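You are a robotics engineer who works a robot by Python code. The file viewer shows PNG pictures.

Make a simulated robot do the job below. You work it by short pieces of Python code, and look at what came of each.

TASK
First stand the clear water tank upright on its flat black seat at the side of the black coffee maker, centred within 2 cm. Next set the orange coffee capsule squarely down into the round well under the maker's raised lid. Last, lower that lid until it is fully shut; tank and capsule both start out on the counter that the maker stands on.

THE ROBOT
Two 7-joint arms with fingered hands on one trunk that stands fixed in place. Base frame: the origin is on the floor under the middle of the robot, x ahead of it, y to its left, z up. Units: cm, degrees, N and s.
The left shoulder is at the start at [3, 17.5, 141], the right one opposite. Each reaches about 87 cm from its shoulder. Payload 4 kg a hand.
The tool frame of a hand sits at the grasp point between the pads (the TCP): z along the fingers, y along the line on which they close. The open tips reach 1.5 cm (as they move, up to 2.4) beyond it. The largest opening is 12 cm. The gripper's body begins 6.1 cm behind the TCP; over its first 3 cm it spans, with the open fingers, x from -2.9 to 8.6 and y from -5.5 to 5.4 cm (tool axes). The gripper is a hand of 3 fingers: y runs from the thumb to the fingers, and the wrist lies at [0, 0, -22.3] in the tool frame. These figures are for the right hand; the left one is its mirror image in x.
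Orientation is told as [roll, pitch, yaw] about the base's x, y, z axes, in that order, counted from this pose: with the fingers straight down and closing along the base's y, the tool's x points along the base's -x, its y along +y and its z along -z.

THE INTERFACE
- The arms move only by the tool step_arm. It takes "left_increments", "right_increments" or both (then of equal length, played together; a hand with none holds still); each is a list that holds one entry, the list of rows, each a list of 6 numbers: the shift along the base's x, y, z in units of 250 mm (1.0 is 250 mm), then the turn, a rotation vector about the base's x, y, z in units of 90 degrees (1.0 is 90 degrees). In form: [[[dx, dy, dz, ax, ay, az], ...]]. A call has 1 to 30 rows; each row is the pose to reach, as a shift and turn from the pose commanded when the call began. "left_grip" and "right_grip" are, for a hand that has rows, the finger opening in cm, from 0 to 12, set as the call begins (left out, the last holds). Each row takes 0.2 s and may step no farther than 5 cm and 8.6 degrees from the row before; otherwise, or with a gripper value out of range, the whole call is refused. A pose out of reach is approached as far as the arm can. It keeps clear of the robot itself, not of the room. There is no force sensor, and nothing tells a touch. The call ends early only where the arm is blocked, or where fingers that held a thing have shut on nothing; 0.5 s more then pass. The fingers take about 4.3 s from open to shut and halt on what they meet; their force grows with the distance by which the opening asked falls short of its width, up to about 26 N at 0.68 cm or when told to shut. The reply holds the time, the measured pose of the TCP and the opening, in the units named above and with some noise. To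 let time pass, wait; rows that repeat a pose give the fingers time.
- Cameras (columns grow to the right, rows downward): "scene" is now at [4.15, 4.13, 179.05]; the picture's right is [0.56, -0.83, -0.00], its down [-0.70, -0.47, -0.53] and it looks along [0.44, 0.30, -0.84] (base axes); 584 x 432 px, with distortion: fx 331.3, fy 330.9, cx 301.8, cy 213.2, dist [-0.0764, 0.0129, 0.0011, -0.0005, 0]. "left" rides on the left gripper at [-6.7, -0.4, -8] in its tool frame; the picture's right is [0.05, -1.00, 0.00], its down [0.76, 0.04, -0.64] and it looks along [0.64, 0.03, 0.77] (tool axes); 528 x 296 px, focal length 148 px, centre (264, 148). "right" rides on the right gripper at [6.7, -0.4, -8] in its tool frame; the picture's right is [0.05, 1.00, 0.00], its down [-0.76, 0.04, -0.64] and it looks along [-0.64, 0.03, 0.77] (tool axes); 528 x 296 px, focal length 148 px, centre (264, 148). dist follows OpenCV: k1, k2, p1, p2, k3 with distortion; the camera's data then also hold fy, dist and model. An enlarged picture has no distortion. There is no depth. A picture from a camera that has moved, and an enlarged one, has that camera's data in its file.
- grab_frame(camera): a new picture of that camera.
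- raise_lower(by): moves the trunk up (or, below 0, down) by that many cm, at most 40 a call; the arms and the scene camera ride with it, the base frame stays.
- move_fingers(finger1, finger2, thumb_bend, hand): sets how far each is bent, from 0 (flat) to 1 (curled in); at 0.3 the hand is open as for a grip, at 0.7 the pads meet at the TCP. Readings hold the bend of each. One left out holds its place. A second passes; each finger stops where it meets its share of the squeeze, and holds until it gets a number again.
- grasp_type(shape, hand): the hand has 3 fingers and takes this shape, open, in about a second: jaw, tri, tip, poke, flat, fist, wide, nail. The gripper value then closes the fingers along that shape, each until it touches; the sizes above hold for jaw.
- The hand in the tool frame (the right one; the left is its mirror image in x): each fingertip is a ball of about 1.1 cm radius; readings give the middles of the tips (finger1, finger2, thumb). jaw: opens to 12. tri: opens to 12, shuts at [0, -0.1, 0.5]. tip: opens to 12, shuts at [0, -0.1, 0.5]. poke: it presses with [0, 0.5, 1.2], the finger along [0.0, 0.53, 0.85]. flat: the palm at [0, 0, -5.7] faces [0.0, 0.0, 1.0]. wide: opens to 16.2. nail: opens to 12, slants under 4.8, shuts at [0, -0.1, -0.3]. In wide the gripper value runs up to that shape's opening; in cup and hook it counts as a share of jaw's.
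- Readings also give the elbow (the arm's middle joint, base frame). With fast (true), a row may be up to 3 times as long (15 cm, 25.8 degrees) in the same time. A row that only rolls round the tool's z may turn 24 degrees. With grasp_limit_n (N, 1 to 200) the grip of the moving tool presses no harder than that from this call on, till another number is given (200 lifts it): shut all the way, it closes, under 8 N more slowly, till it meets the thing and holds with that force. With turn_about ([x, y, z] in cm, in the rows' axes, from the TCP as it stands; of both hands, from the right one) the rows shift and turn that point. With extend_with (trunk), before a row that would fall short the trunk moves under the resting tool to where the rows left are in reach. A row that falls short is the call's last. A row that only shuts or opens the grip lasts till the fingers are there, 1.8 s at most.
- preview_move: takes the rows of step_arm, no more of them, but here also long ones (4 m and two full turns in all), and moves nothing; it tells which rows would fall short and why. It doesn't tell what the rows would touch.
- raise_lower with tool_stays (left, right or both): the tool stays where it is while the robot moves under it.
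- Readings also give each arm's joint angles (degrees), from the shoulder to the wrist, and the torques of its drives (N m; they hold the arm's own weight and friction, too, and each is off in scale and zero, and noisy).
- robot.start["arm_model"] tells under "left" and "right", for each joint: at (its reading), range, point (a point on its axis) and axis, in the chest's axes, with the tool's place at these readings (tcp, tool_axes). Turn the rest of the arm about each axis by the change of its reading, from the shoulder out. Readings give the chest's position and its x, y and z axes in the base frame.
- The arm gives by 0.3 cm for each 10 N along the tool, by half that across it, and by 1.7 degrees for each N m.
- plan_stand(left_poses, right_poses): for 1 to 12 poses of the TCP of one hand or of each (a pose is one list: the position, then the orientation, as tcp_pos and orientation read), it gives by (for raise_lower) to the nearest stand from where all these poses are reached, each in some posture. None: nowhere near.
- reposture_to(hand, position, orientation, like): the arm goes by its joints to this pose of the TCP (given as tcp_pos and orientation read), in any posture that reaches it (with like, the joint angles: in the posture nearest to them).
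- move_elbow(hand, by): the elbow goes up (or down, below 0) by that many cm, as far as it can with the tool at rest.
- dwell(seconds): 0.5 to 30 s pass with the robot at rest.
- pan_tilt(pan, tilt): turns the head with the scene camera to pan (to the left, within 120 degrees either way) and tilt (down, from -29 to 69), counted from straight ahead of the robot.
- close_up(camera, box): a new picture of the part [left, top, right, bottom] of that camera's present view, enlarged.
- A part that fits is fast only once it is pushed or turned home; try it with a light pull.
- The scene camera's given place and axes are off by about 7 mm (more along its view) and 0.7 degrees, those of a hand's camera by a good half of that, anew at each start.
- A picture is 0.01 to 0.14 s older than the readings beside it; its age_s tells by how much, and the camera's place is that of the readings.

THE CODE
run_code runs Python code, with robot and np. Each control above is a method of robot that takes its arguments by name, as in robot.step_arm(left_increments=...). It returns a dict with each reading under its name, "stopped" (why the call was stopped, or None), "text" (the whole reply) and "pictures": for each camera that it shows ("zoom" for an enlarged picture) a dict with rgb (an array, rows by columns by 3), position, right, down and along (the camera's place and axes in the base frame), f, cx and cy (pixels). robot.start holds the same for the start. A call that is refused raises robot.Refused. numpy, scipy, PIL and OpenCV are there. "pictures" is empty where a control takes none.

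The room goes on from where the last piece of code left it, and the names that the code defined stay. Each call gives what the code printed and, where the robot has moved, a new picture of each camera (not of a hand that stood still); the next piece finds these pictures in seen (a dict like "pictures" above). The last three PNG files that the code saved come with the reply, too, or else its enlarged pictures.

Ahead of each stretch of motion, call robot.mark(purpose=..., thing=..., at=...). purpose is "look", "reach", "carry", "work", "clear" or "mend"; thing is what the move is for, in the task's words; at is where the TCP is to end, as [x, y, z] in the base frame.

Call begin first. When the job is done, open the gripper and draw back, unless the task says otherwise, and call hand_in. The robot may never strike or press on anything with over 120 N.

Request:
begin()

```text
The code runs in /workdir/runs/start0.
clock: 0.0
left_tcp_pos: [36.44, 25.86, 150.72]
left_orientation: [0.0, -0.1, 0.0]
left_width: 11.98
left_shape: jaw
left_bend: [0.3, 0.3, 0.3]
left_fingertips: [[-1.5, 7.11, 0.49], [1.47, 7.06, 0.53], [-0.05, -7.24, 0.31]]
left_joint angles: [10.2, -1.6, 15.1, 98.9, -19.6, 84.8, 97.1]
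left_joint torques: [-2.53, -6.93, 3.96, -6.21, 0.12, -0.06, 0.05]
left_elbow: [5.48, 28.78, 172.58]
right_tcp_pos: [37.74, -1.98, 151.66]
right_orientation: [0.0, 0.0, 0.1]
right_width: 12.03
right_shape: jaw
right_bend: [0.3, 0.3, 0.3]
right_fingertips: [[1.6, 6.98, 0.52], [-1.49, 7.02, 0.48], [0.0, -7.16, 0.34]]
right_joint angles: [-31.0, 16.5, 7.1, 90.1, -17.7, 86.4, -48.8]
right_joint torques: [-2.56, -9.53, 2.17, -5.25, 0.04, 0.11, -0.03]
right_elbow: [13.71, -21.2, 172.38]
trunk travel left (down, up): [-47.2, 6.8]
chest position: [-0.08, 0.02, 141.04]
chest axes: [[1.0, 0.0, -0.0003], [0.0, 1.0, 0.0], [0.0003, 0.0, 1.0]]
head pan, tilt: [34.1, 57.7]
at 0 s; pictures: scene, right, left
```

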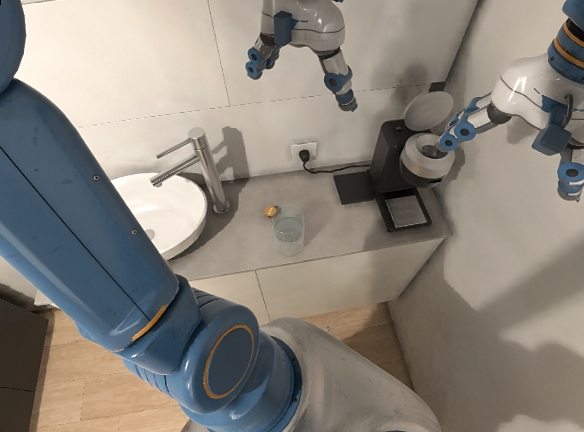

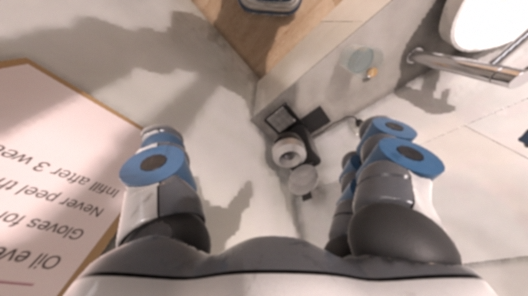

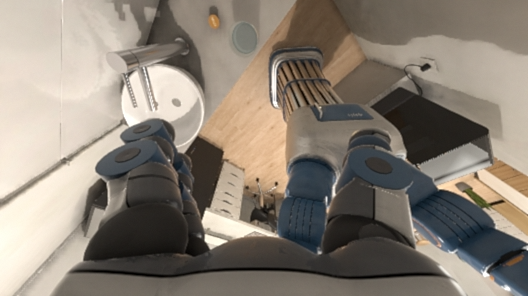

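```python
import json
from PIL import Image
S=robot.start
print(S.keys())
for k,p in S['pictures'].items():
    print(k,{a:b for a,b in p.items() if a!='rgb'})
print(S['arm_model'])
z1=robot.close_up(camera='scene',box=[320,80,480,240])
z2=robot.close_up(camera='scene',box=[245,180,335,270])
for i,z in enumerate([z1,z2]):
    p=z['pictures']['zoom'];print({a:b for a,b in p.items() if a!='rgb'},p['rgb'].shape)
```

```text
dict_keys(['stopped', 'text', 'clock', 'left_tcp_pos', 'left_orientation', 'left_width', 'left_shape', 'left_bend', 'left_fingertips', 'left_joint angles', 'left_joint torques', 'left_elbow', 'right_tcp_pos', 'right_orientation', 'right_width', 'right_shape', 'right_bend', 'right_fingertips', 'right_joint angles', 'right_joint torques', 'right_elbow', 'trunk travel left (down, up)', 'chest position', 'chest axes', 'head pan, tilt', 'pictures', 'arm_model'])
scene {'position': array([  4.15,   4.13, 179.05]), 'right': array([ 5.603e-01, -8.283e-01, -1.000e-04]), 'down': array([-0.6999, -0.4734, -0.5348]), 'along': array([ 0.4429,  0.2997, -0.845 ]), 'f': 331.3, 'cx': 301.8, 'cy': 213.2, 'fy': 330.9, 'dist': array([-0.0764,  0.0129,  0.0011, -0.0005,  0.    ]), 'model': 'radial', 'age_s': 0.046}
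right {'position': array([ 31.07,  -2.36, 159.55]), 'right': array([-5.520e-02,  9.984e-01,  4.000e-04]), 'down': array([0.7659, 0.0421, 0.6416]), 'along': array([ 0.6406,  0.0357, -0.767 ]), 'f': 148.0, 'cx': 264.0, 'cy': 148.0, 'age_s': 0.033}
left {'position': array([ 43.28,  25.65, 158.96]), 'right': array([-5.450e-02, -9.985e-01, -3.000e-04]), 'down': array([-0.7639,  0.0415,  0.644 ]), 'along': array([-0.643 ,  0.0353, -0.765 ]), 'f': 148.0, 'cx': 264.0, 'cy': 148.0, 'age_s': 0.047}
{'left': {'at': [10.16, -1.64, 15.08, 98.87, -19.63, 84.82, 97.06], 'range': [[-129.0, 129.0], [-84.0, 118.0], [-147.0, 147.0], [2.0, 147.0], [-164.0, 164.0], [-115.0, 115.0], [-172.0, 172.0]], 'point': [[2.97, 12.01, -15.01], [2.96, 17.5, 0.02], [2.68, 20.87, 9.41], [5.6, 28.49, 31.53], [15.77, 28.45, 34.02], [36.41, 25.89, 32.14], [36.42, 25.89, 25.14]], 'axis': [[-0.0003, 0.3429, 0.9394], [-0.1763, 0.9246, -0.3375], [0.0285, -0.338, -0.9407], [0.0858, 0.9385, -0.3346], [-0.9884, 0.1224, 0.09], [0.1229, 0.9924, 0.0001], [-0.0003, -0.0001, 1.0]], 'slides': [False, False, False, False, False, False, False], 'tcp': [36.42, 25.89, 9.88], 'tool_axes': [[-1.0, 0.0, -0.0003], [0.0, 1.0, 0.0001], [0.0003, 0.0001, -1.0]]}, 'right': {'at': [-31.01, 16.54, 7.13, 90.11, -17.71, 86.4, -48.78], 'range': [[-129.0, 129.0], [-84.0, 118.0], [-147.0, 147.0], [2.0, 147.0], [-164.0, 164.0], [-115.0, 115.0], [-172.0, 172.0]], 'point': [[2.97, -12.02, -15.01], [2.96, -17.51, 0.02], [5.4, -19.41, 9.51], [13.78, -21.49, 31.45], [22.04, -15.71, 34.25], [37.72, -1.97, 32.95], [37.73, -1.97, 25.95]], 'axis': [[0.0003, 0.3429, -0.9394], [-0.5153, 0.8051, 0.2938], [0.2438, -0.1909, 0.9509], [-0.6134, 0.7291, 0.3036], [0.7508, 0.6576, -0.0625], [-0.6589, 0.7522, 0.0001], [0.0001, 0.0002, -1.0]], 'slides': [False, False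, False, False, False, False, False], 'tcp': [37.73, -1.97, 10.69], 'tool_axes': [[-1.0, 0.0, -0.0001], [0.0, 1.0, 0.0002], [0.0001, 0.0002, -1.0]]}}
{'position': array([  4.15,   4.13, 179.05]), 'right': array([ 5.603e-01, -8.283e-01, -1.000e-04]), 'down': array([-0.6999, -0.4734, -0.5348]), 'along': array([ 0.4429,  0.2997, -0.845 ]), 'f': 871.7, 'cx': 24.8, 'cy': 364.3, 'age_s': 0.046} (436, 584, 3)
{'position': array([  4.15,   4.13, 179.05]), 'right': array([ 5.603e-01, -8.283e-01, -1.000e-04]), 'down': array([-0.6999, -0.4734, -0.5348]), 'along': array([ 0.4429,  0.2997, -0.845 ]), 'f': 1598.7, 'cx': 349.1, 'cy': 161.1, 'age_s': 0.046} (436, 584, 3)
at 0 s; pictures: 002_zoom.png, 003_zoom.png
```

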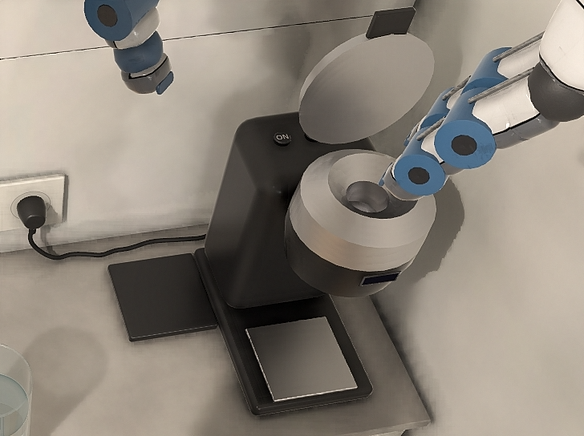

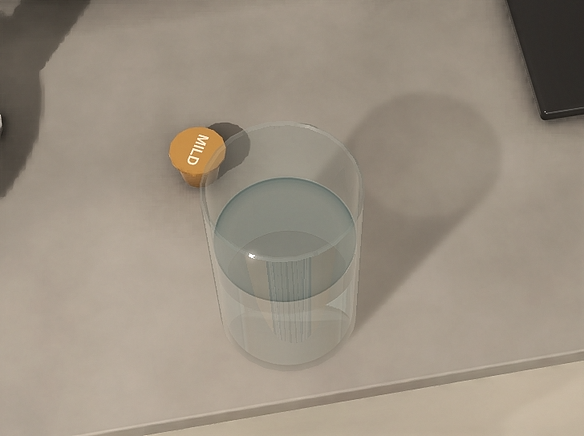

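```python
import cv2
def ray(p,u,v):
    if 'dist' in p:
        K=np.array([[p['f'],0,p['cx']],[0,p.get('fy',p['f']),p['cy']],[0,0,1]])
        x,y=cv2.undistortPoints(np.array([[[u,v]]],float),K,np.array(p['dist']))[0,0]
    else:
        x=(u-p['cx'])/p['f'];y=(v-p['cy'])/p['f']
    d=x*p['right']+y*p['down']+p['along']
    return np.array(p['position'],float),d/np.linalg.norm(d)
def atz(p,u,v,z):
    o,d=ray(p,u,v);return o+d*(z-o[2])/d[2]
def proj(p,X):
    d=np.array(X,float)-p['position']
    x=d@p['right']/(d@p['along']);y=d@p['down']/(d@p['along'])
    if 'dist' in p:
        k1,k2,p1,p2,k3=p['dist'];r2=x*x+y*y
        f=1+k1*r2+k2*r2*r2+k3*r2**3
        x,y=x*f+2*p1*x*y+p2*(r2+2*x*x),y*f+p1*(r2+2*y*y)+2*p2*x*y
    return np.stack([x*p['f']+p['cx'],y*p.get('fy',p['f'])+p['cy']],-1)
def tri(*obs):
    A=np.zeros((3,3));b=np.zeros(3);R=[]
    for p,u,v in obs:
        o,d=ray(p,u,v);M=np.eye(3)-np.outer(d,d);A+=M;b+=M@o;R.append((o,M))
    X=np.linalg.solve(A,b)
    return X.round(2),[round(float(np.linalg.norm(M@(X-o))),2) for o,M in R]
def zoom(cam,box):
    return robot.close_up(camera=cam,box=box)['pictures']['zoom']
s_m=z1['pictures']['zoom'];s_t=z2['pictures']['zoom']
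r_m=zoom('right',[240,95,360,205])
r_t=zoom('right',[325,35,405,95])
l_t=zoom('left',[190,0,280,65])
for p in (r_m,r_t,l_t):print({a:b for a,b in p.items() if a!='rgb'},p['rgb'].shape)
```

```text
{'position': array([ 31.07,  -2.36, 159.55]), 'right': array([-5.520e-02,  9.984e-01,  4.000e-04]), 'down': array([0.7659, 0.0421, 0.6416]), 'along': array([ 0.6406,  0.0357, -0.767 ]), 'f': 398.3, 'cx': 167.1, 'cy': 142.6, 'age_s': 0.033} (296, 528, 3)
{'position': array([ 31.07,  -2.36, 159.55]), 'right': array([-5.520e-02,  9.984e-01,  4.000e-04]), 'down': array([0.7659, 0.0421, 0.6416]), 'along': array([ 0.6406,  0.0357, -0.767 ]), 'f': 730.3, 'cx': -234.3, 'cy': 557.5, 'age_s': 0.033} (296, 528, 3)
{'position': array([ 43.28,  25.65, 158.96]), 'right': array([-5.450e-02, -9.985e-01, -3.000e-04]), 'down': array([-0.7639,  0.0415,  0.644 ]), 'along': array([-0.643 ,  0.0353, -0.765 ]), 'f': 674.1, 'cx': 396.1, 'cy': 674.0, 'age_s': 0.047} (296, 528, 3)
at 0 s; pictures: 004_zoom.png, 005_zoom.png, 006_zoom.png
```

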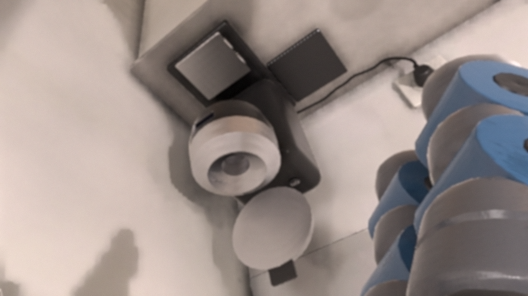

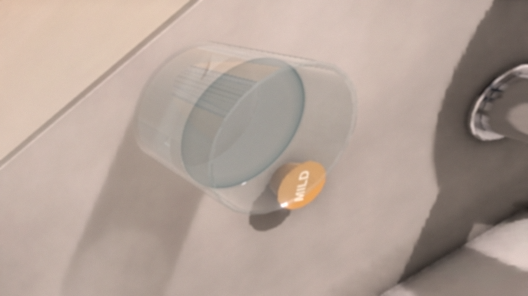

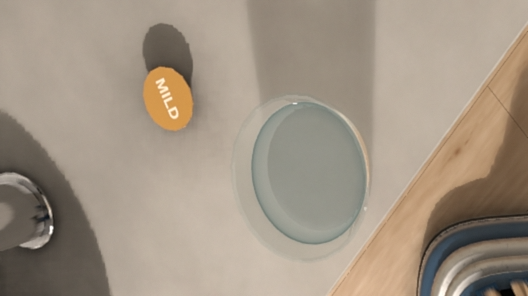

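```python
print('capsule top',tri((s_t,197.5,149),(r_t,302,185),(l_t,168,98)))
print('water',tri((s_t,285.5,239.5),(r_t,243,123),(l_t,309,173)))
print('rim',tri((s_t,282,191),(r_t,283,138),(l_t,301,178)))
print('seat c1',tri((s_m,130,341),(r_m,318,28)))
print('seat c2',tri((s_m,108,265),(r_m,347,70)))
print('counter corner',tri((s_m,430,421),(r_m,131,68)))
print('tray',tri((s_m,273,401),(r_m,218,32)),tri((s_m,357,387),(r_m,175,65)),tri((s_m,246,329),(r_m,250,70)),tri((s_m,324,317),(r_m,210,100)))
print('ON',tri((s_m,282,137),(r_m,295,183)))
print('lid',tri((s_m,368,88),(r_m,272,228)))
print('tab',tri((s_m,375,11),(r_m,297,277)),tri((s_m,416,8),(r_m,272,286)))
s_h=zoom('scene',[395,115,470,195])
s_l=zoom('scene',[385,75,470,145])
r_h=zoom('right',[262,130,332,205])
```

```text
capsule top (array([44.22, 42.72, 93.53]), [0.23, 0.51, 0.53])
water (array([39.46, 32.31, 99.29]), [0.14, 0.59, 0.6])
rim (array([ 39.49,  32.33, 104.55]), [0.16, 0.61, 0.63])
seat c1 (array([59.53, 26.3 , 91.96]), [0.12, 0.12])
seat c2 (array([67.39, 34.18, 92.59]), [0.28, 0.28])
counter corner (array([69.18, -7.23, 92.13]), [0.12, 0.12])
tray (array([60.54,  8.35, 93.54]), [0.13, 0.13]) (array([66.94,  1.22, 94.43]), [0.14, 0.14]) (array([67.61, 15.3 , 93.73]), [0.12, 0.12]) (array([74.36,  8.46, 94.02]), [0.07, 0.07])
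ON (array([ 74.6 ,  20.04, 116.07]), [0.09, 0.09])
lid (array([ 72.17,  13.63, 126.98]), [0.13, 0.13])
tab (array([ 73.61,  15.74, 133.08]), [0.09, 0.09]) (array([ 75.28,  12.98, 133.44]), [0.14, 0.14])
at 0 s; pictures: 007_zoom.png, 008_zoom.png, 009_zoom.png
```

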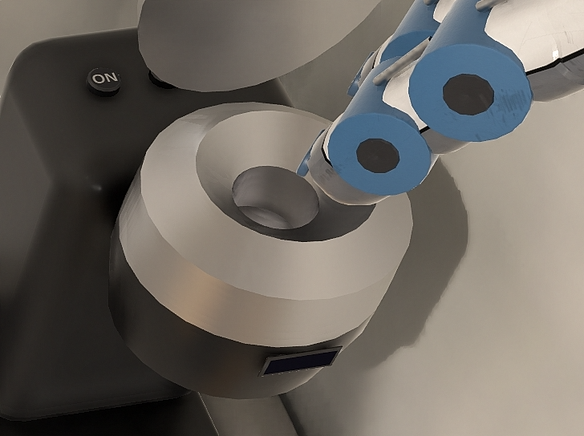

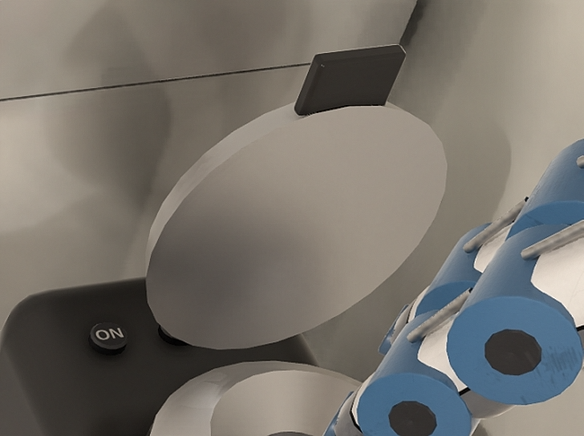

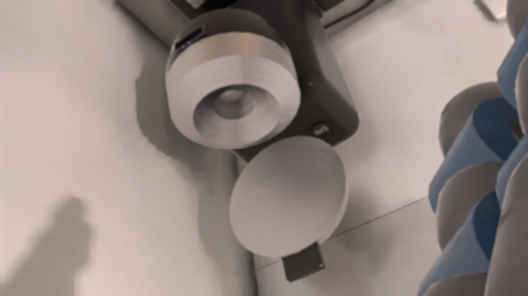

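```python
sc=S['pictures']['scene']
for z in (90.5,91.5):
    print('z',z)
    print('seat',[atz(s_m,u,v,z+.5).round(1) for u,v in [(130,339),(108,265),(193,253),(219,325)]])
    print('counter front',atz(s_m,430,421,z).round(1),atz(s_t,584,351,z).round(1),atz(s_t,70,435,z).round(1),atz(l_t,528,22,z).round(1),atz(l_t,328,296,z).round(1),atz(r_t,0,168,z).round(1),atz(r_t,202,0,z).round(1))
    print('back',atz(s_m,0,255,z).round(1),atz(s_m,208,224,z).round(1),atz(sc,235,179,z).round(1))
    print('tap base',atz(sc,221,208,z).round(1))
def draw(p,items,name,scale=2):
    im=cv2.resize(np.ascontiguousarray(p['rgb']),None,fx=scale,fy=scale,interpolation=cv2.INTER_CUBIC)
    for pts,col in items:
        uv=(proj(p,np.array(pts))+.5)*scale-.5
        for q in np.atleast_2d(uv):
            cv2.circle(im,(int(round(q[0])),int(round(q[1]))),1,col,-1)
    Image.fromarray(im).save(name)
def circ(c,r,n=48):
    t=np.linspace(0,2*np.pi,n,endpoint=False)
    return np.array(c)+np.stack([r*np.cos(t),r*np.sin(t),0*t],1)
for nm,p in (('a',s_t),('b',r_t),('c',l_t)):
    draw(p,[],nm+'.png')
```

```text
z 90.5
seat [array([60.5, 26.8, 91. ]), array([68.8, 35. , 91. ]), array([76.7, 26.8, 91. ]), array([68.4, 18.8, 91. ])]
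counter front [70.4 -7.6 90.5] [47.2 16.  90.5] [25.4 38.5 90.5] [47.5 15.8 90.5] [30.6 32.5 90.5] [44.4 18.4 90.5] [32.3 30.6 90.5]
back [62.7 47.7 90.5] [82.7 27.7 90.5] [49.3 62.1 90.5]
tap base [37.7 58.1 90.5]
z 91.5
seat [array([59.9, 26.5, 92. ]), array([68.1, 34.6, 92. ]), array([75.9, 26.6, 92. ]), array([67.7, 18.6, 92. ])]
counter front [69.6 -7.4 91.5] [46.8 15.9 91.5] [25.2 38.1 91.5] [47.4 15.9 91.5] [30.8 32.4 91.5] [44.2 18.1 91.5] [32.3 30.1 91.5]
back [62.1 47.2 91.5] [81.8 27.4 91.5] [48.7 61.4 91.5]
tap base [37.3 57.5 91.5]
at 0 s; pictures: a.png, b.png, c.png
```

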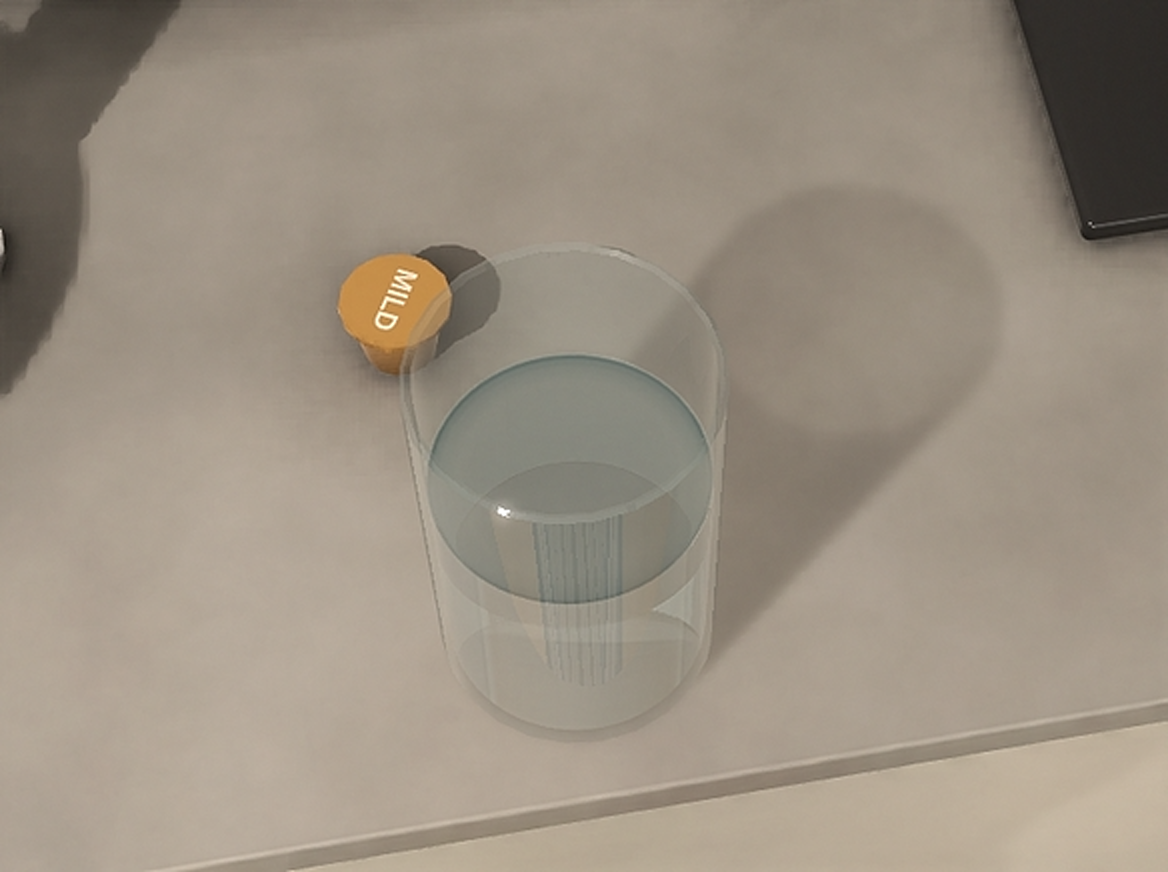

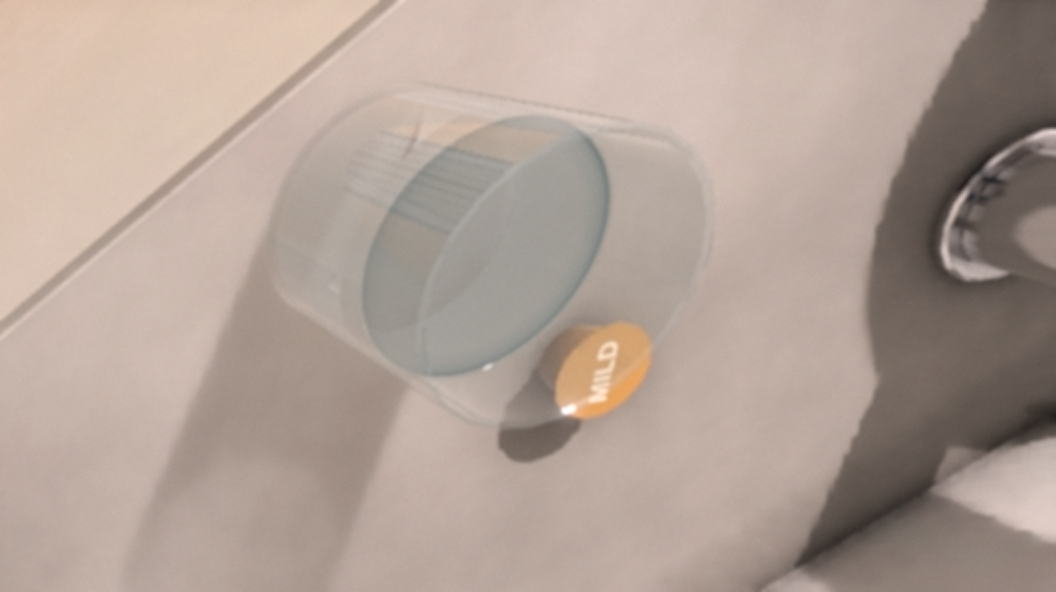

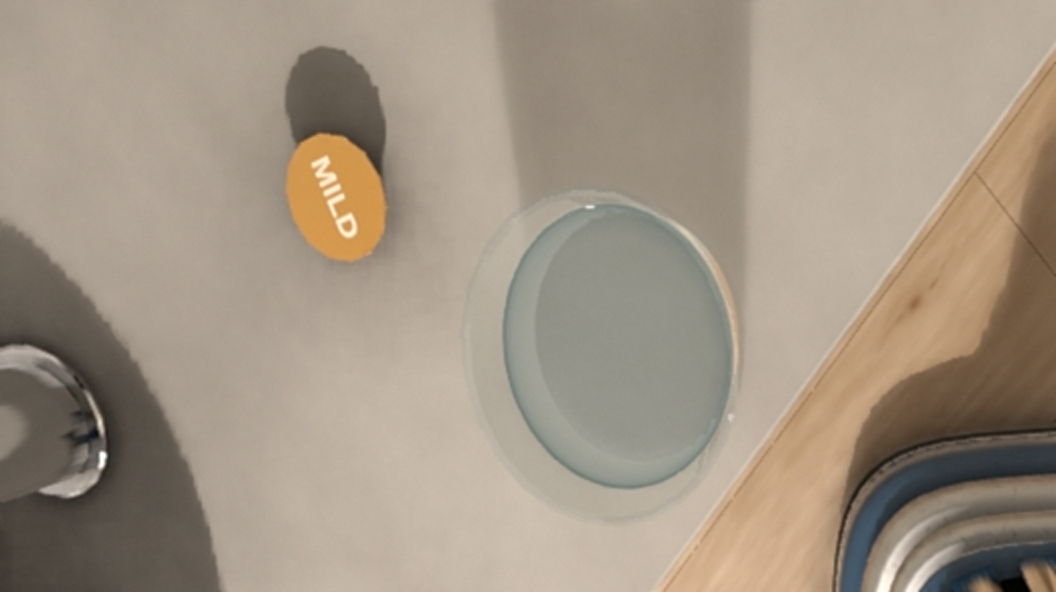

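```python
s_hand=zoom('scene',[230,0,380,120])
draw(s_hand,[],'a.png');draw(s_h,[],'b.png');draw(r_h,[],'c.png',3)
```

```text
at 0 s; pictures: a.png, b.png, c.png
```

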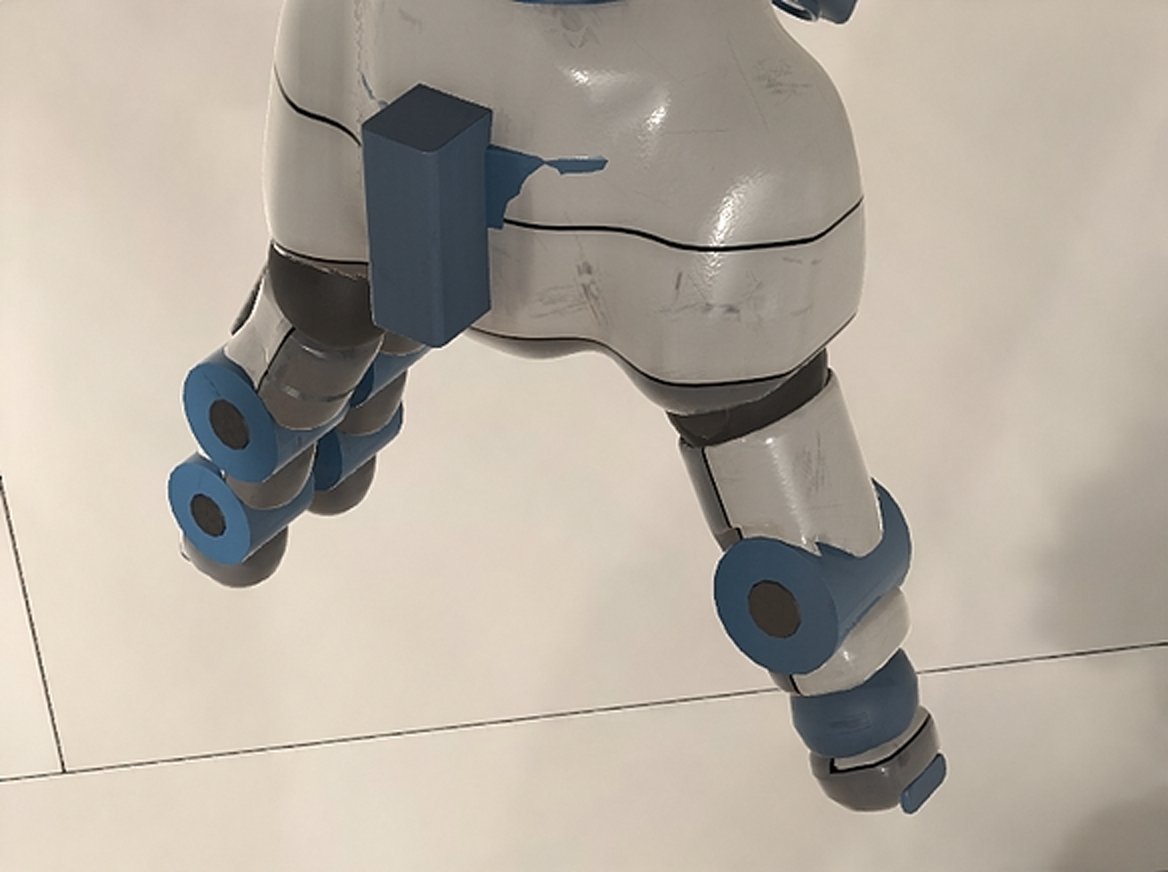

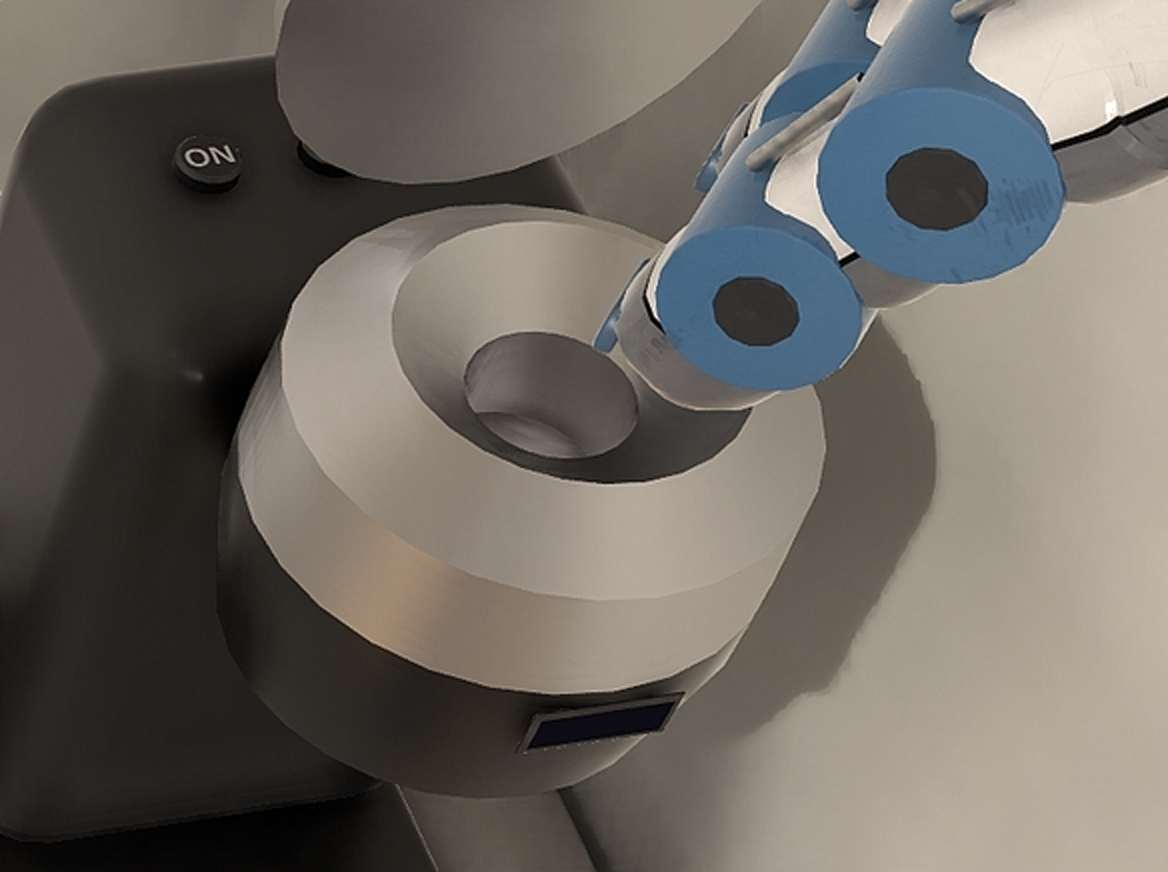

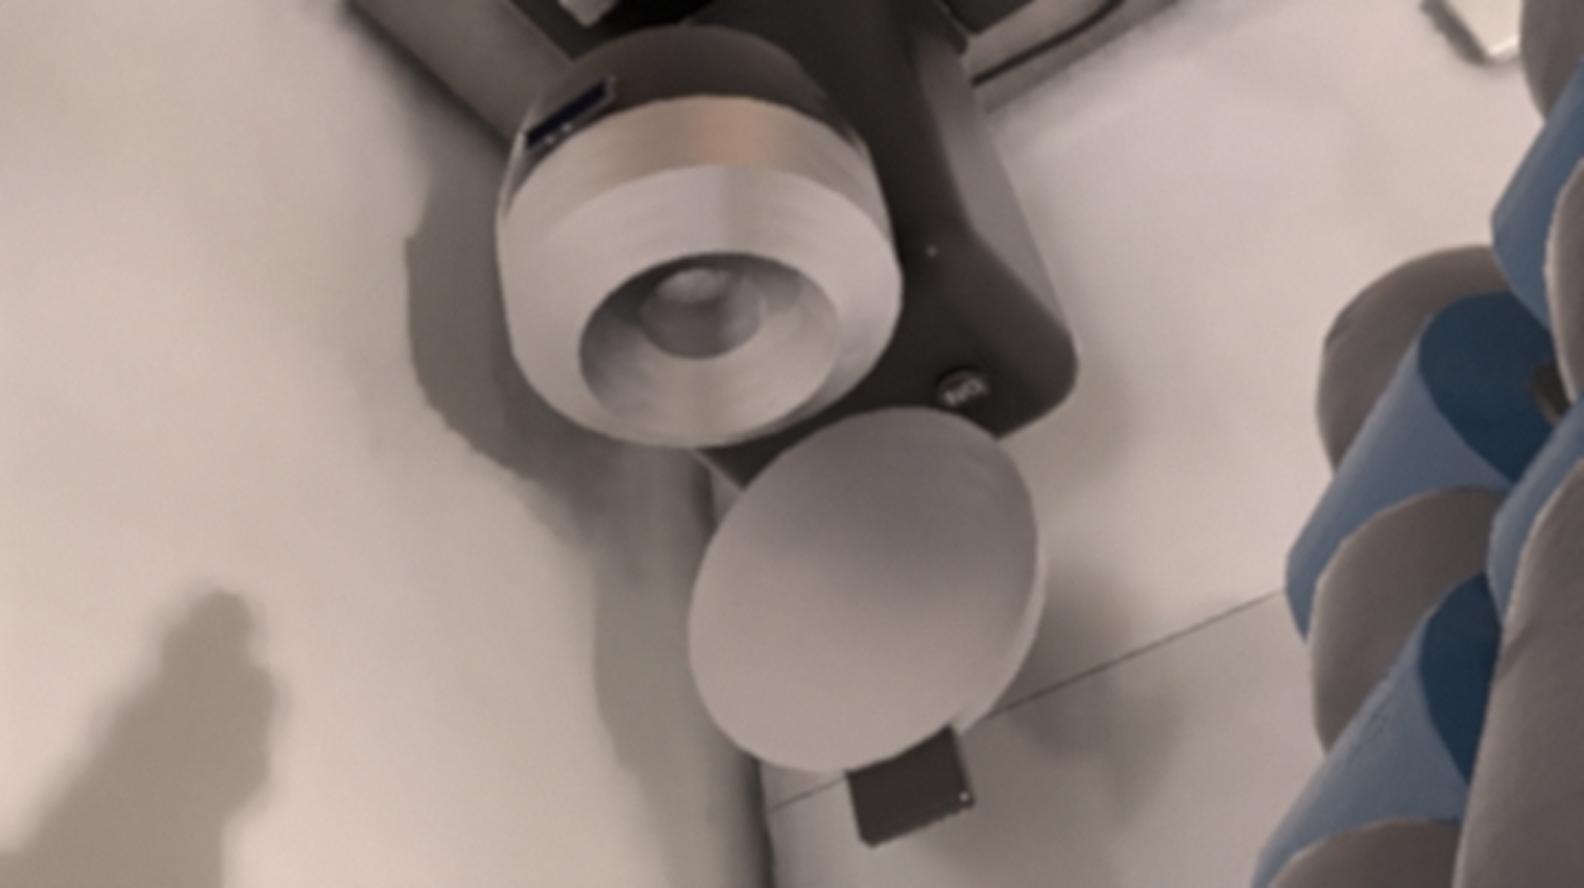

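```python
from scipy.optimize import least_squares
from scipy.spatial.transform import Rotation as Ro
np.set_printoptions(precision=2,suppress=True,linewidth=160)
def sc_(pts,s): return (np.array(pts,float)+.5)/s-.5
def corr(p,e):
    B=np.stack([p['right'],p['down'],p['along']],1)
    B2=B@Ro.from_rotvec(np.radians(e[:3])).as_matrix()
    q=dict(p);q['right'],q['down'],q['along']=B2.T;q['position']=p['position']+B@e[3:]
    return q
P0=dict(wx=67,wy=8.5,fz=121,fr=4,hz=119,hr=2,oz=119.5,orad=6,bz=116,br=6.3,tx=39.5,ty=32.3,tz=104.5,tr=4.4,waz=99.3,war=4.1,cx=44.2,cy=42.7,cz=93.5,cr=1.8,
        lx=72,ly=13.6,lz=127,lr=5.7,lang=100,yaw=44,zc=91,af=44.4)
def circdef(n,P):
    up=np.array([0,0,1.])
    if n=='funnel':return np.array([P['wx'],P['wy'],P['fz']]),up,P['fr']
    if n=='hole':return np.array([P['wx'],P['wy'],P['hz']]),up,P['hr']
    if n=='outer':return np.array([P['wx'],P['wy'],P['oz']]),up,P['orad']
    if n=='band':return np.array([P['wx'],P['wy'],P['bz']]),up,P['br']
    if n=='rim':return np.array([P['tx'],P['ty'],P['tz']]),up,P['tr']
    if n=='foot':return np.array([P['tx'],P['ty'],P['zc']]),up,P['tr']
    if n=='water':return np.array([P['tx'],P['ty'],P['waz']]),up,P['war']
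    if n=='cap':return np.array([P['cx'],P['cy'],P['cz']]),up,P['cr']
    if n=='lid':
        a=np.array([np.cos(np.radians(P['yaw'])),np.sin(np.radians(P['yaw'])),0]);t=np.radians(P['lang'])
        return np.array([P['lx'],P['ly'],P['lz']]),a*np.sin(t)+up*np.cos(t),P['lr']
CO=[('scene',s_h,'funnel',sc_([(391,320),(400,278),(430,246),(480,226),(540,221),(600,228),(660,247),(750,412),(715,455),(660,479),(600,483),(530,468),(460,430),(410,375)],2)),
('scene',s_h,'hole',sc_([(465,380),(480,348),(530,332),(590,345),(635,395),(632,430),(580,457),(520,447),(480,418)],2)),
('scene',s_h,'outer',sc_([(281,360),(295,300),(350,240),(420,212),(500,204),(826,440),(815,500),(760,560),(690,590),(600,599),(510,585),(420,550),(340,490),(295,425)],2)),
('scene',s_h,'band',sc_([(240,470),(270,540),(320,598),(400,652),(490,686),(570,694),(640,686),(700,662)],2)),
('right',r_h,'funnel',sc_([(579,355),(600,305),(650,268),(720,252),(790,265),(830,295),(838,335),(800,398),(740,428),(660,430),(600,400)],3)),
('right',r_h,'hole',sc_([(641,315),(660,282),(705,266),(750,280),(766,312),(745,345),(700,359),(660,347)],3)),
('right',r_h,'outer',sc_([(720,165),(640,176),(570,212),(800,176),(870,222),(901,290),(870,365),(790,420),(690,446),(600,432),(530,380)],3)),
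('right',r_h,'band',sc_([(700,95),(620,108),(550,155),(780,103),(840,135)],3)),
('scene',s_l,'lid',np.array([(147,280),(160,235),(200,180),(250,138),(295,116),(390,105),(430,125),(447,168),(435,215),(400,265),(350,305),(290,337),(220,349),(170,337),(152,312)],float)),
('right',r_h,'lid',sc_([(689,630),(710,540),(760,470),(830,422),(905,406),(980,425),(1025,480),(1037,550),(1020,630),(975,700),(900,752),(820,771),(750,752),(705,700)],3)),
('scene',s_t,'water',sc_([(428,475),(450,410),(500,371),(570,354),(640,370),(690,412),(712,480),(690,548),(640,588),(570,603),(500,588),(450,545)],2)),
('right',r_t,'water',sc_([(363,295),(385,215),(440,150),(530,115),(590,140),(610,200),(585,275),(530,340),(440,376),(385,352)],2)),
('left',l_t,'water',sc_([(503,330),(520,260),(560,217),(610,204),(680,230),(722,295),(733,360),(715,435),(680,472),(630,489),(565,465),(520,405)],2)),
('scene',s_t,'rim',sc_([(401,385),(480,265),(560,241),(640,257),(700,305),(728,380),(700,462),(640,508),(565,524),(490,508),(430,462)],2)),
('left',l_t,'rim',sc_([(462,335),(480,255),(530,203),(590,190),(660,212),(743,370),(680,497),(610,523),(540,497),(485,425)],2)),
('right',r_t,'rim',sc_([(716,215),(695,152),(630,119),(560,135),(690,305),(500,426),(440,395),(418,330),(440,250),(490,185)],2)),
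('scene',s_t,'cap',sc_([(338,303),(352,270),(392,254),(432,265),(452,298),(438,330),(398,347),(357,336)],2)),
('right',r_t,'cap',sc_([(555,385),(570,350),(620,322),(645,335),(651,360),(632,395),(590,417),(565,408)],2)),
('left',l_t,'cap',sc_([(287,185),(298,148),(326,133),(365,152),(386,205),(375,247),(346,262),(305,238)],2)),
('scene',s_t,'foot',sc_([(580,741),(530,733),(630,731),(680,700),(480,702)],2)),
]
PO={'s1':[('scene',s_m,130,339),('right',r_m,318,29)],'s2':[('scene',s_m,108,265),('right',r_m,347,70)],
'cc':[('scene',s_m,430,421),('right',r_m,131,68)],'t1':[('scene',s_m,273,401),('right',r_m,218,32)],'t3':[('scene',s_m,246,329),('right',r_m,250,70)],
'on':[('scene',s_h,104,78),('right',r_h,320.5,129.5)],'tabL':[('scene',s_l,316,55),('right',r_h,324.5,267)],'tabR':[('scene',s_l,404,46),('right',r_h,289,282)]}
LO=[('scene',s_m,430,421),('scene',s_t,584,351),('scene',s_t,72,435),('left',l_t,527,22),('left',l_t,327,295),('right',r_t,0,168),('right',r_t,202,0)]
cams=['scene','right','left']
sig={'scene':np.array([.4,.4,.4,.4,.4,.6]),'right':np.array([.25]*3+[.25,.25,.3]),'left':np.array([.25]*3+[.25,.25,.3])}
def bundle():
    names=list(P0);pn=list(PO)
    x0=np.r_[np.zeros(18),[P0[n] for n in names],np.ravel([tri(*[o[1:] for o in PO[n]])[0] for n in pn])]
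    def unpack(x):
        return {c:x[6*i:6*i+6] for i,c in enumerate(cams)},dict(zip(names,x[18:])),dict(zip(pn,x[18+len(names):].reshape(-1,3)))
    def res(x):
        E,P,X=unpack(x);r=[E[c]/sig[c] for c in cams]
        for c,p,n,pts in CO:
            q=corr(p,E[c]);C,N,R=circdef(n,P)
            d=((pts[:,0:1]-q['cx'])/q['f'])*q['right']+((pts[:,1:2]-q['cy'])/q['f'])*q['down']+q['along']
            H=q['position']+d*(((C-q['position'])@N)/(d@N))[:,None]
            dist=np.linalg.norm(C-q['position'])
            r.append((np.linalg.norm(H-C,axis=1)-R)/(0.1+0.0008*dist))
        for n in pn:
            for c,p,u,v in PO[n]:
                o,d=ray(corr(p,E[c]),u,v);w=X[n]-o;r.append((w-d*(w@d))/(0.07+0.002*np.linalg.norm(w)))
        a=np.array([np.cos(np.radians(P['yaw'])),np.sin(np.radians(P['yaw'])),0])
        r.append([(atz(corr(p,E[c]),u,v,P['zc'])@a-P['af'])/.15 for c,p,u,v in LO])
        return np.concatenate(r)
    s=least_squares(res,x0);sd=np.sqrt(np.diag(np.linalg.pinv(s.jac.T@s.jac)))
    E,P,X=unpack(s.x);_,Ps,_=unpack(sd)
    print('cost',s.cost,len(s.fun));print(E);print({k:f'{v:.2f}±{Ps[k]:.2f}' for k,v in P.items()});print(X)
    return E,P,X
E,P,X=bundle()
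C=lambda p,c:corr(p,E[c])
print('seat',[atz(C(s_m,'scene'),u,v,P['zc']+.6) for u,v in [(130,338),(108,265),(193,253),(219,324)]])
tips=[np.array([36.34,25.91,150.85])+np.array([-t[0],t[1],-t[2]]) for t in S['left_fingertips']]
print(proj(s_hand,tips)*2,proj(C(s_hand,'scene'),tips)*2)
```

```text
cost 16.327129017710153 276
{'scene': array([-0.13,  0.09, -0.34,  0.07,  0.07,  0.06]), 'right': array([-0.19, -0.18, -0.02, -0.03,  0.1 ,  0.18]), 'left': array([-0.2 , -0.08,  0.06, -0.04,  0.16,  0.08])}
{'wx': '69.96±0.59', 'wy': '9.40±0.26', 'fz': '119.39±0.67', 'fr': '4.11±0.06', 'hz': '117.85±0.69', 'hr': '2.03±0.05', 'oz': '117.87±0.69', 'orad': '6.28±0.09', 'bz': '114.78±0.75', 'br': '6.55±0.20', 'tx': '39.47±0.26', 'ty': '32.17±0.34', 'tz': '104.59±0.74', 'tr': '4.45±0.06', 'waz': '99.25±0.81', 'war': '4.09±0.06', 'cx': '44.25±0.32', 'cy': '42.66±0.50', 'cz': '93.14±1.00', 'cr': '1.81±0.04', 'lx': '74.62±0.67', 'ly': '14.01±0.29', 'lz': '124.72±0.62', 'lr': '6.20±0.10', 'lang': '91.16±0.76', 'yaw': '44.69±0.26', 'zc': '90.90±0.95', 'af': '44.51±0.31'}
{'s1': array([60.69, 26.61, 90.5 ]), 's2': array([68.49, 34.55, 91.06]), 'cc': array([70.58, -7.61, 90.47]), 't1': array([61.54,  8.24, 92.13]), 't3': array([68.82, 15.36, 92.19]), 'on': array([ 75.94,  20.27, 114.88]), 'tabL': array([ 74.12,  15.75, 132.75]), 'tabR': array([ 76.01,  13.12, 133.1 ])}
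seat [array([60.17, 26.42, 91.5 ]), array([68.27, 34.48, 91.5 ]), array([76.17, 26.46, 91.5 ]), array([68.11, 18.5 , 91.5 ])]
[[321.84 478.11]
 [236.41 552.38]
 [878.86 762.4 ]] [[320.69 465.74]
 [234.51 539.58]
 [876.85 754.02]]
at 0 s; pictures: none, as the robot has not moved
```

```python
ya=np.radians(P['yaw']);A=np.array([np.cos(ya),np.sin(ya),0]);B=np.array([-np.sin(ya),np.cos(ya),0]);U=np.array([0,0,1.])
def W(a,b,z):return a*A+b*B+z*U
def AB(X):X=np.array(X);return np.stack([X@A,X@B,X@U],-1)
def seg(p,q,n=25):return np.linspace(p,q,n)
def box(a0,a1,b0,b1,z0,z1):
    o=[]
    for z in (z0,z1):
        o+=[seg(W(a0,b0,z),W(a1,b0,z)),seg(W(a0,b1,z),W(a1,b1,z)),seg(W(a0,b0,z),W(a0,b1,z)),seg(W(a1,b0,z),W(a1,b1,z))]
    for a in (a0,a1):
        for b in (b0,b1):o.append(seg(W(a,b,z0),W(a,b,z1)))
    return np.vstack(o)
it=[(box(61.5,73.5,-49.3,-35.7,92.2,114.3),(255,0,0)),(circ([68.18,26.49,91.4],4.45),(0,255,0))]
draw(C(s_m,'scene'),it,'a.png');draw(C(r_m,'right'),it,'b.png',3)
s_c=zoom('scene',[255,198,290,226]);draw(s_c,[],'c.png')
print('hole floor edge',[ (z,np.linalg.norm(atz(C(s_h,'scene'),265,208,z)[:2]-[P['wx'],P['wy']]).round(2)) for z in (115,115.5,116,116.5)])
AM=S['arm_model']
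def fk(q,side='left',chest=np.array([0,0,141.])):
    m=AM[side];R=np.eye(3);t=np.zeros(3);pts=[]
    for i in range(7):
        p=np.array(m['point'][i]);ax=np.array(m['axis'][i]);ax/=np.linalg.norm(ax)
        pts.append(R@p+t+chest)
        Ri=Ro.from_rotvec(ax*np.radians(q[i]-m['at'][i])).as_matrix()
        t=R@(p-Ri@p)+t;R=R@Ri
    return R@np.array(m['tcp'])+t+chest,R@np.array(m['tool_axes']).T,np.array(pts)
for e in (2,10,20,30,40,50,60):
    q=list(AM['left']['at']);q[3]=e;_,_,pts=fk(q);print(e,np.linalg.norm(pts[5]-pts[1]))
```

```text
hole floor edge [(115, np.float64(2.08)), (115.5, np.float64(1.55)), (116, np.float64(1.03)), (116.5, np.float64(0.52))]
2 64.11294013243581
10 64.38134906496109
20 64.27646197972248
30 63.68316679522177
40 62.60600081168023
50 61.05320396663473
60 59.036659985611635
at 0 s; pictures: a.png, b.png, c.png
```

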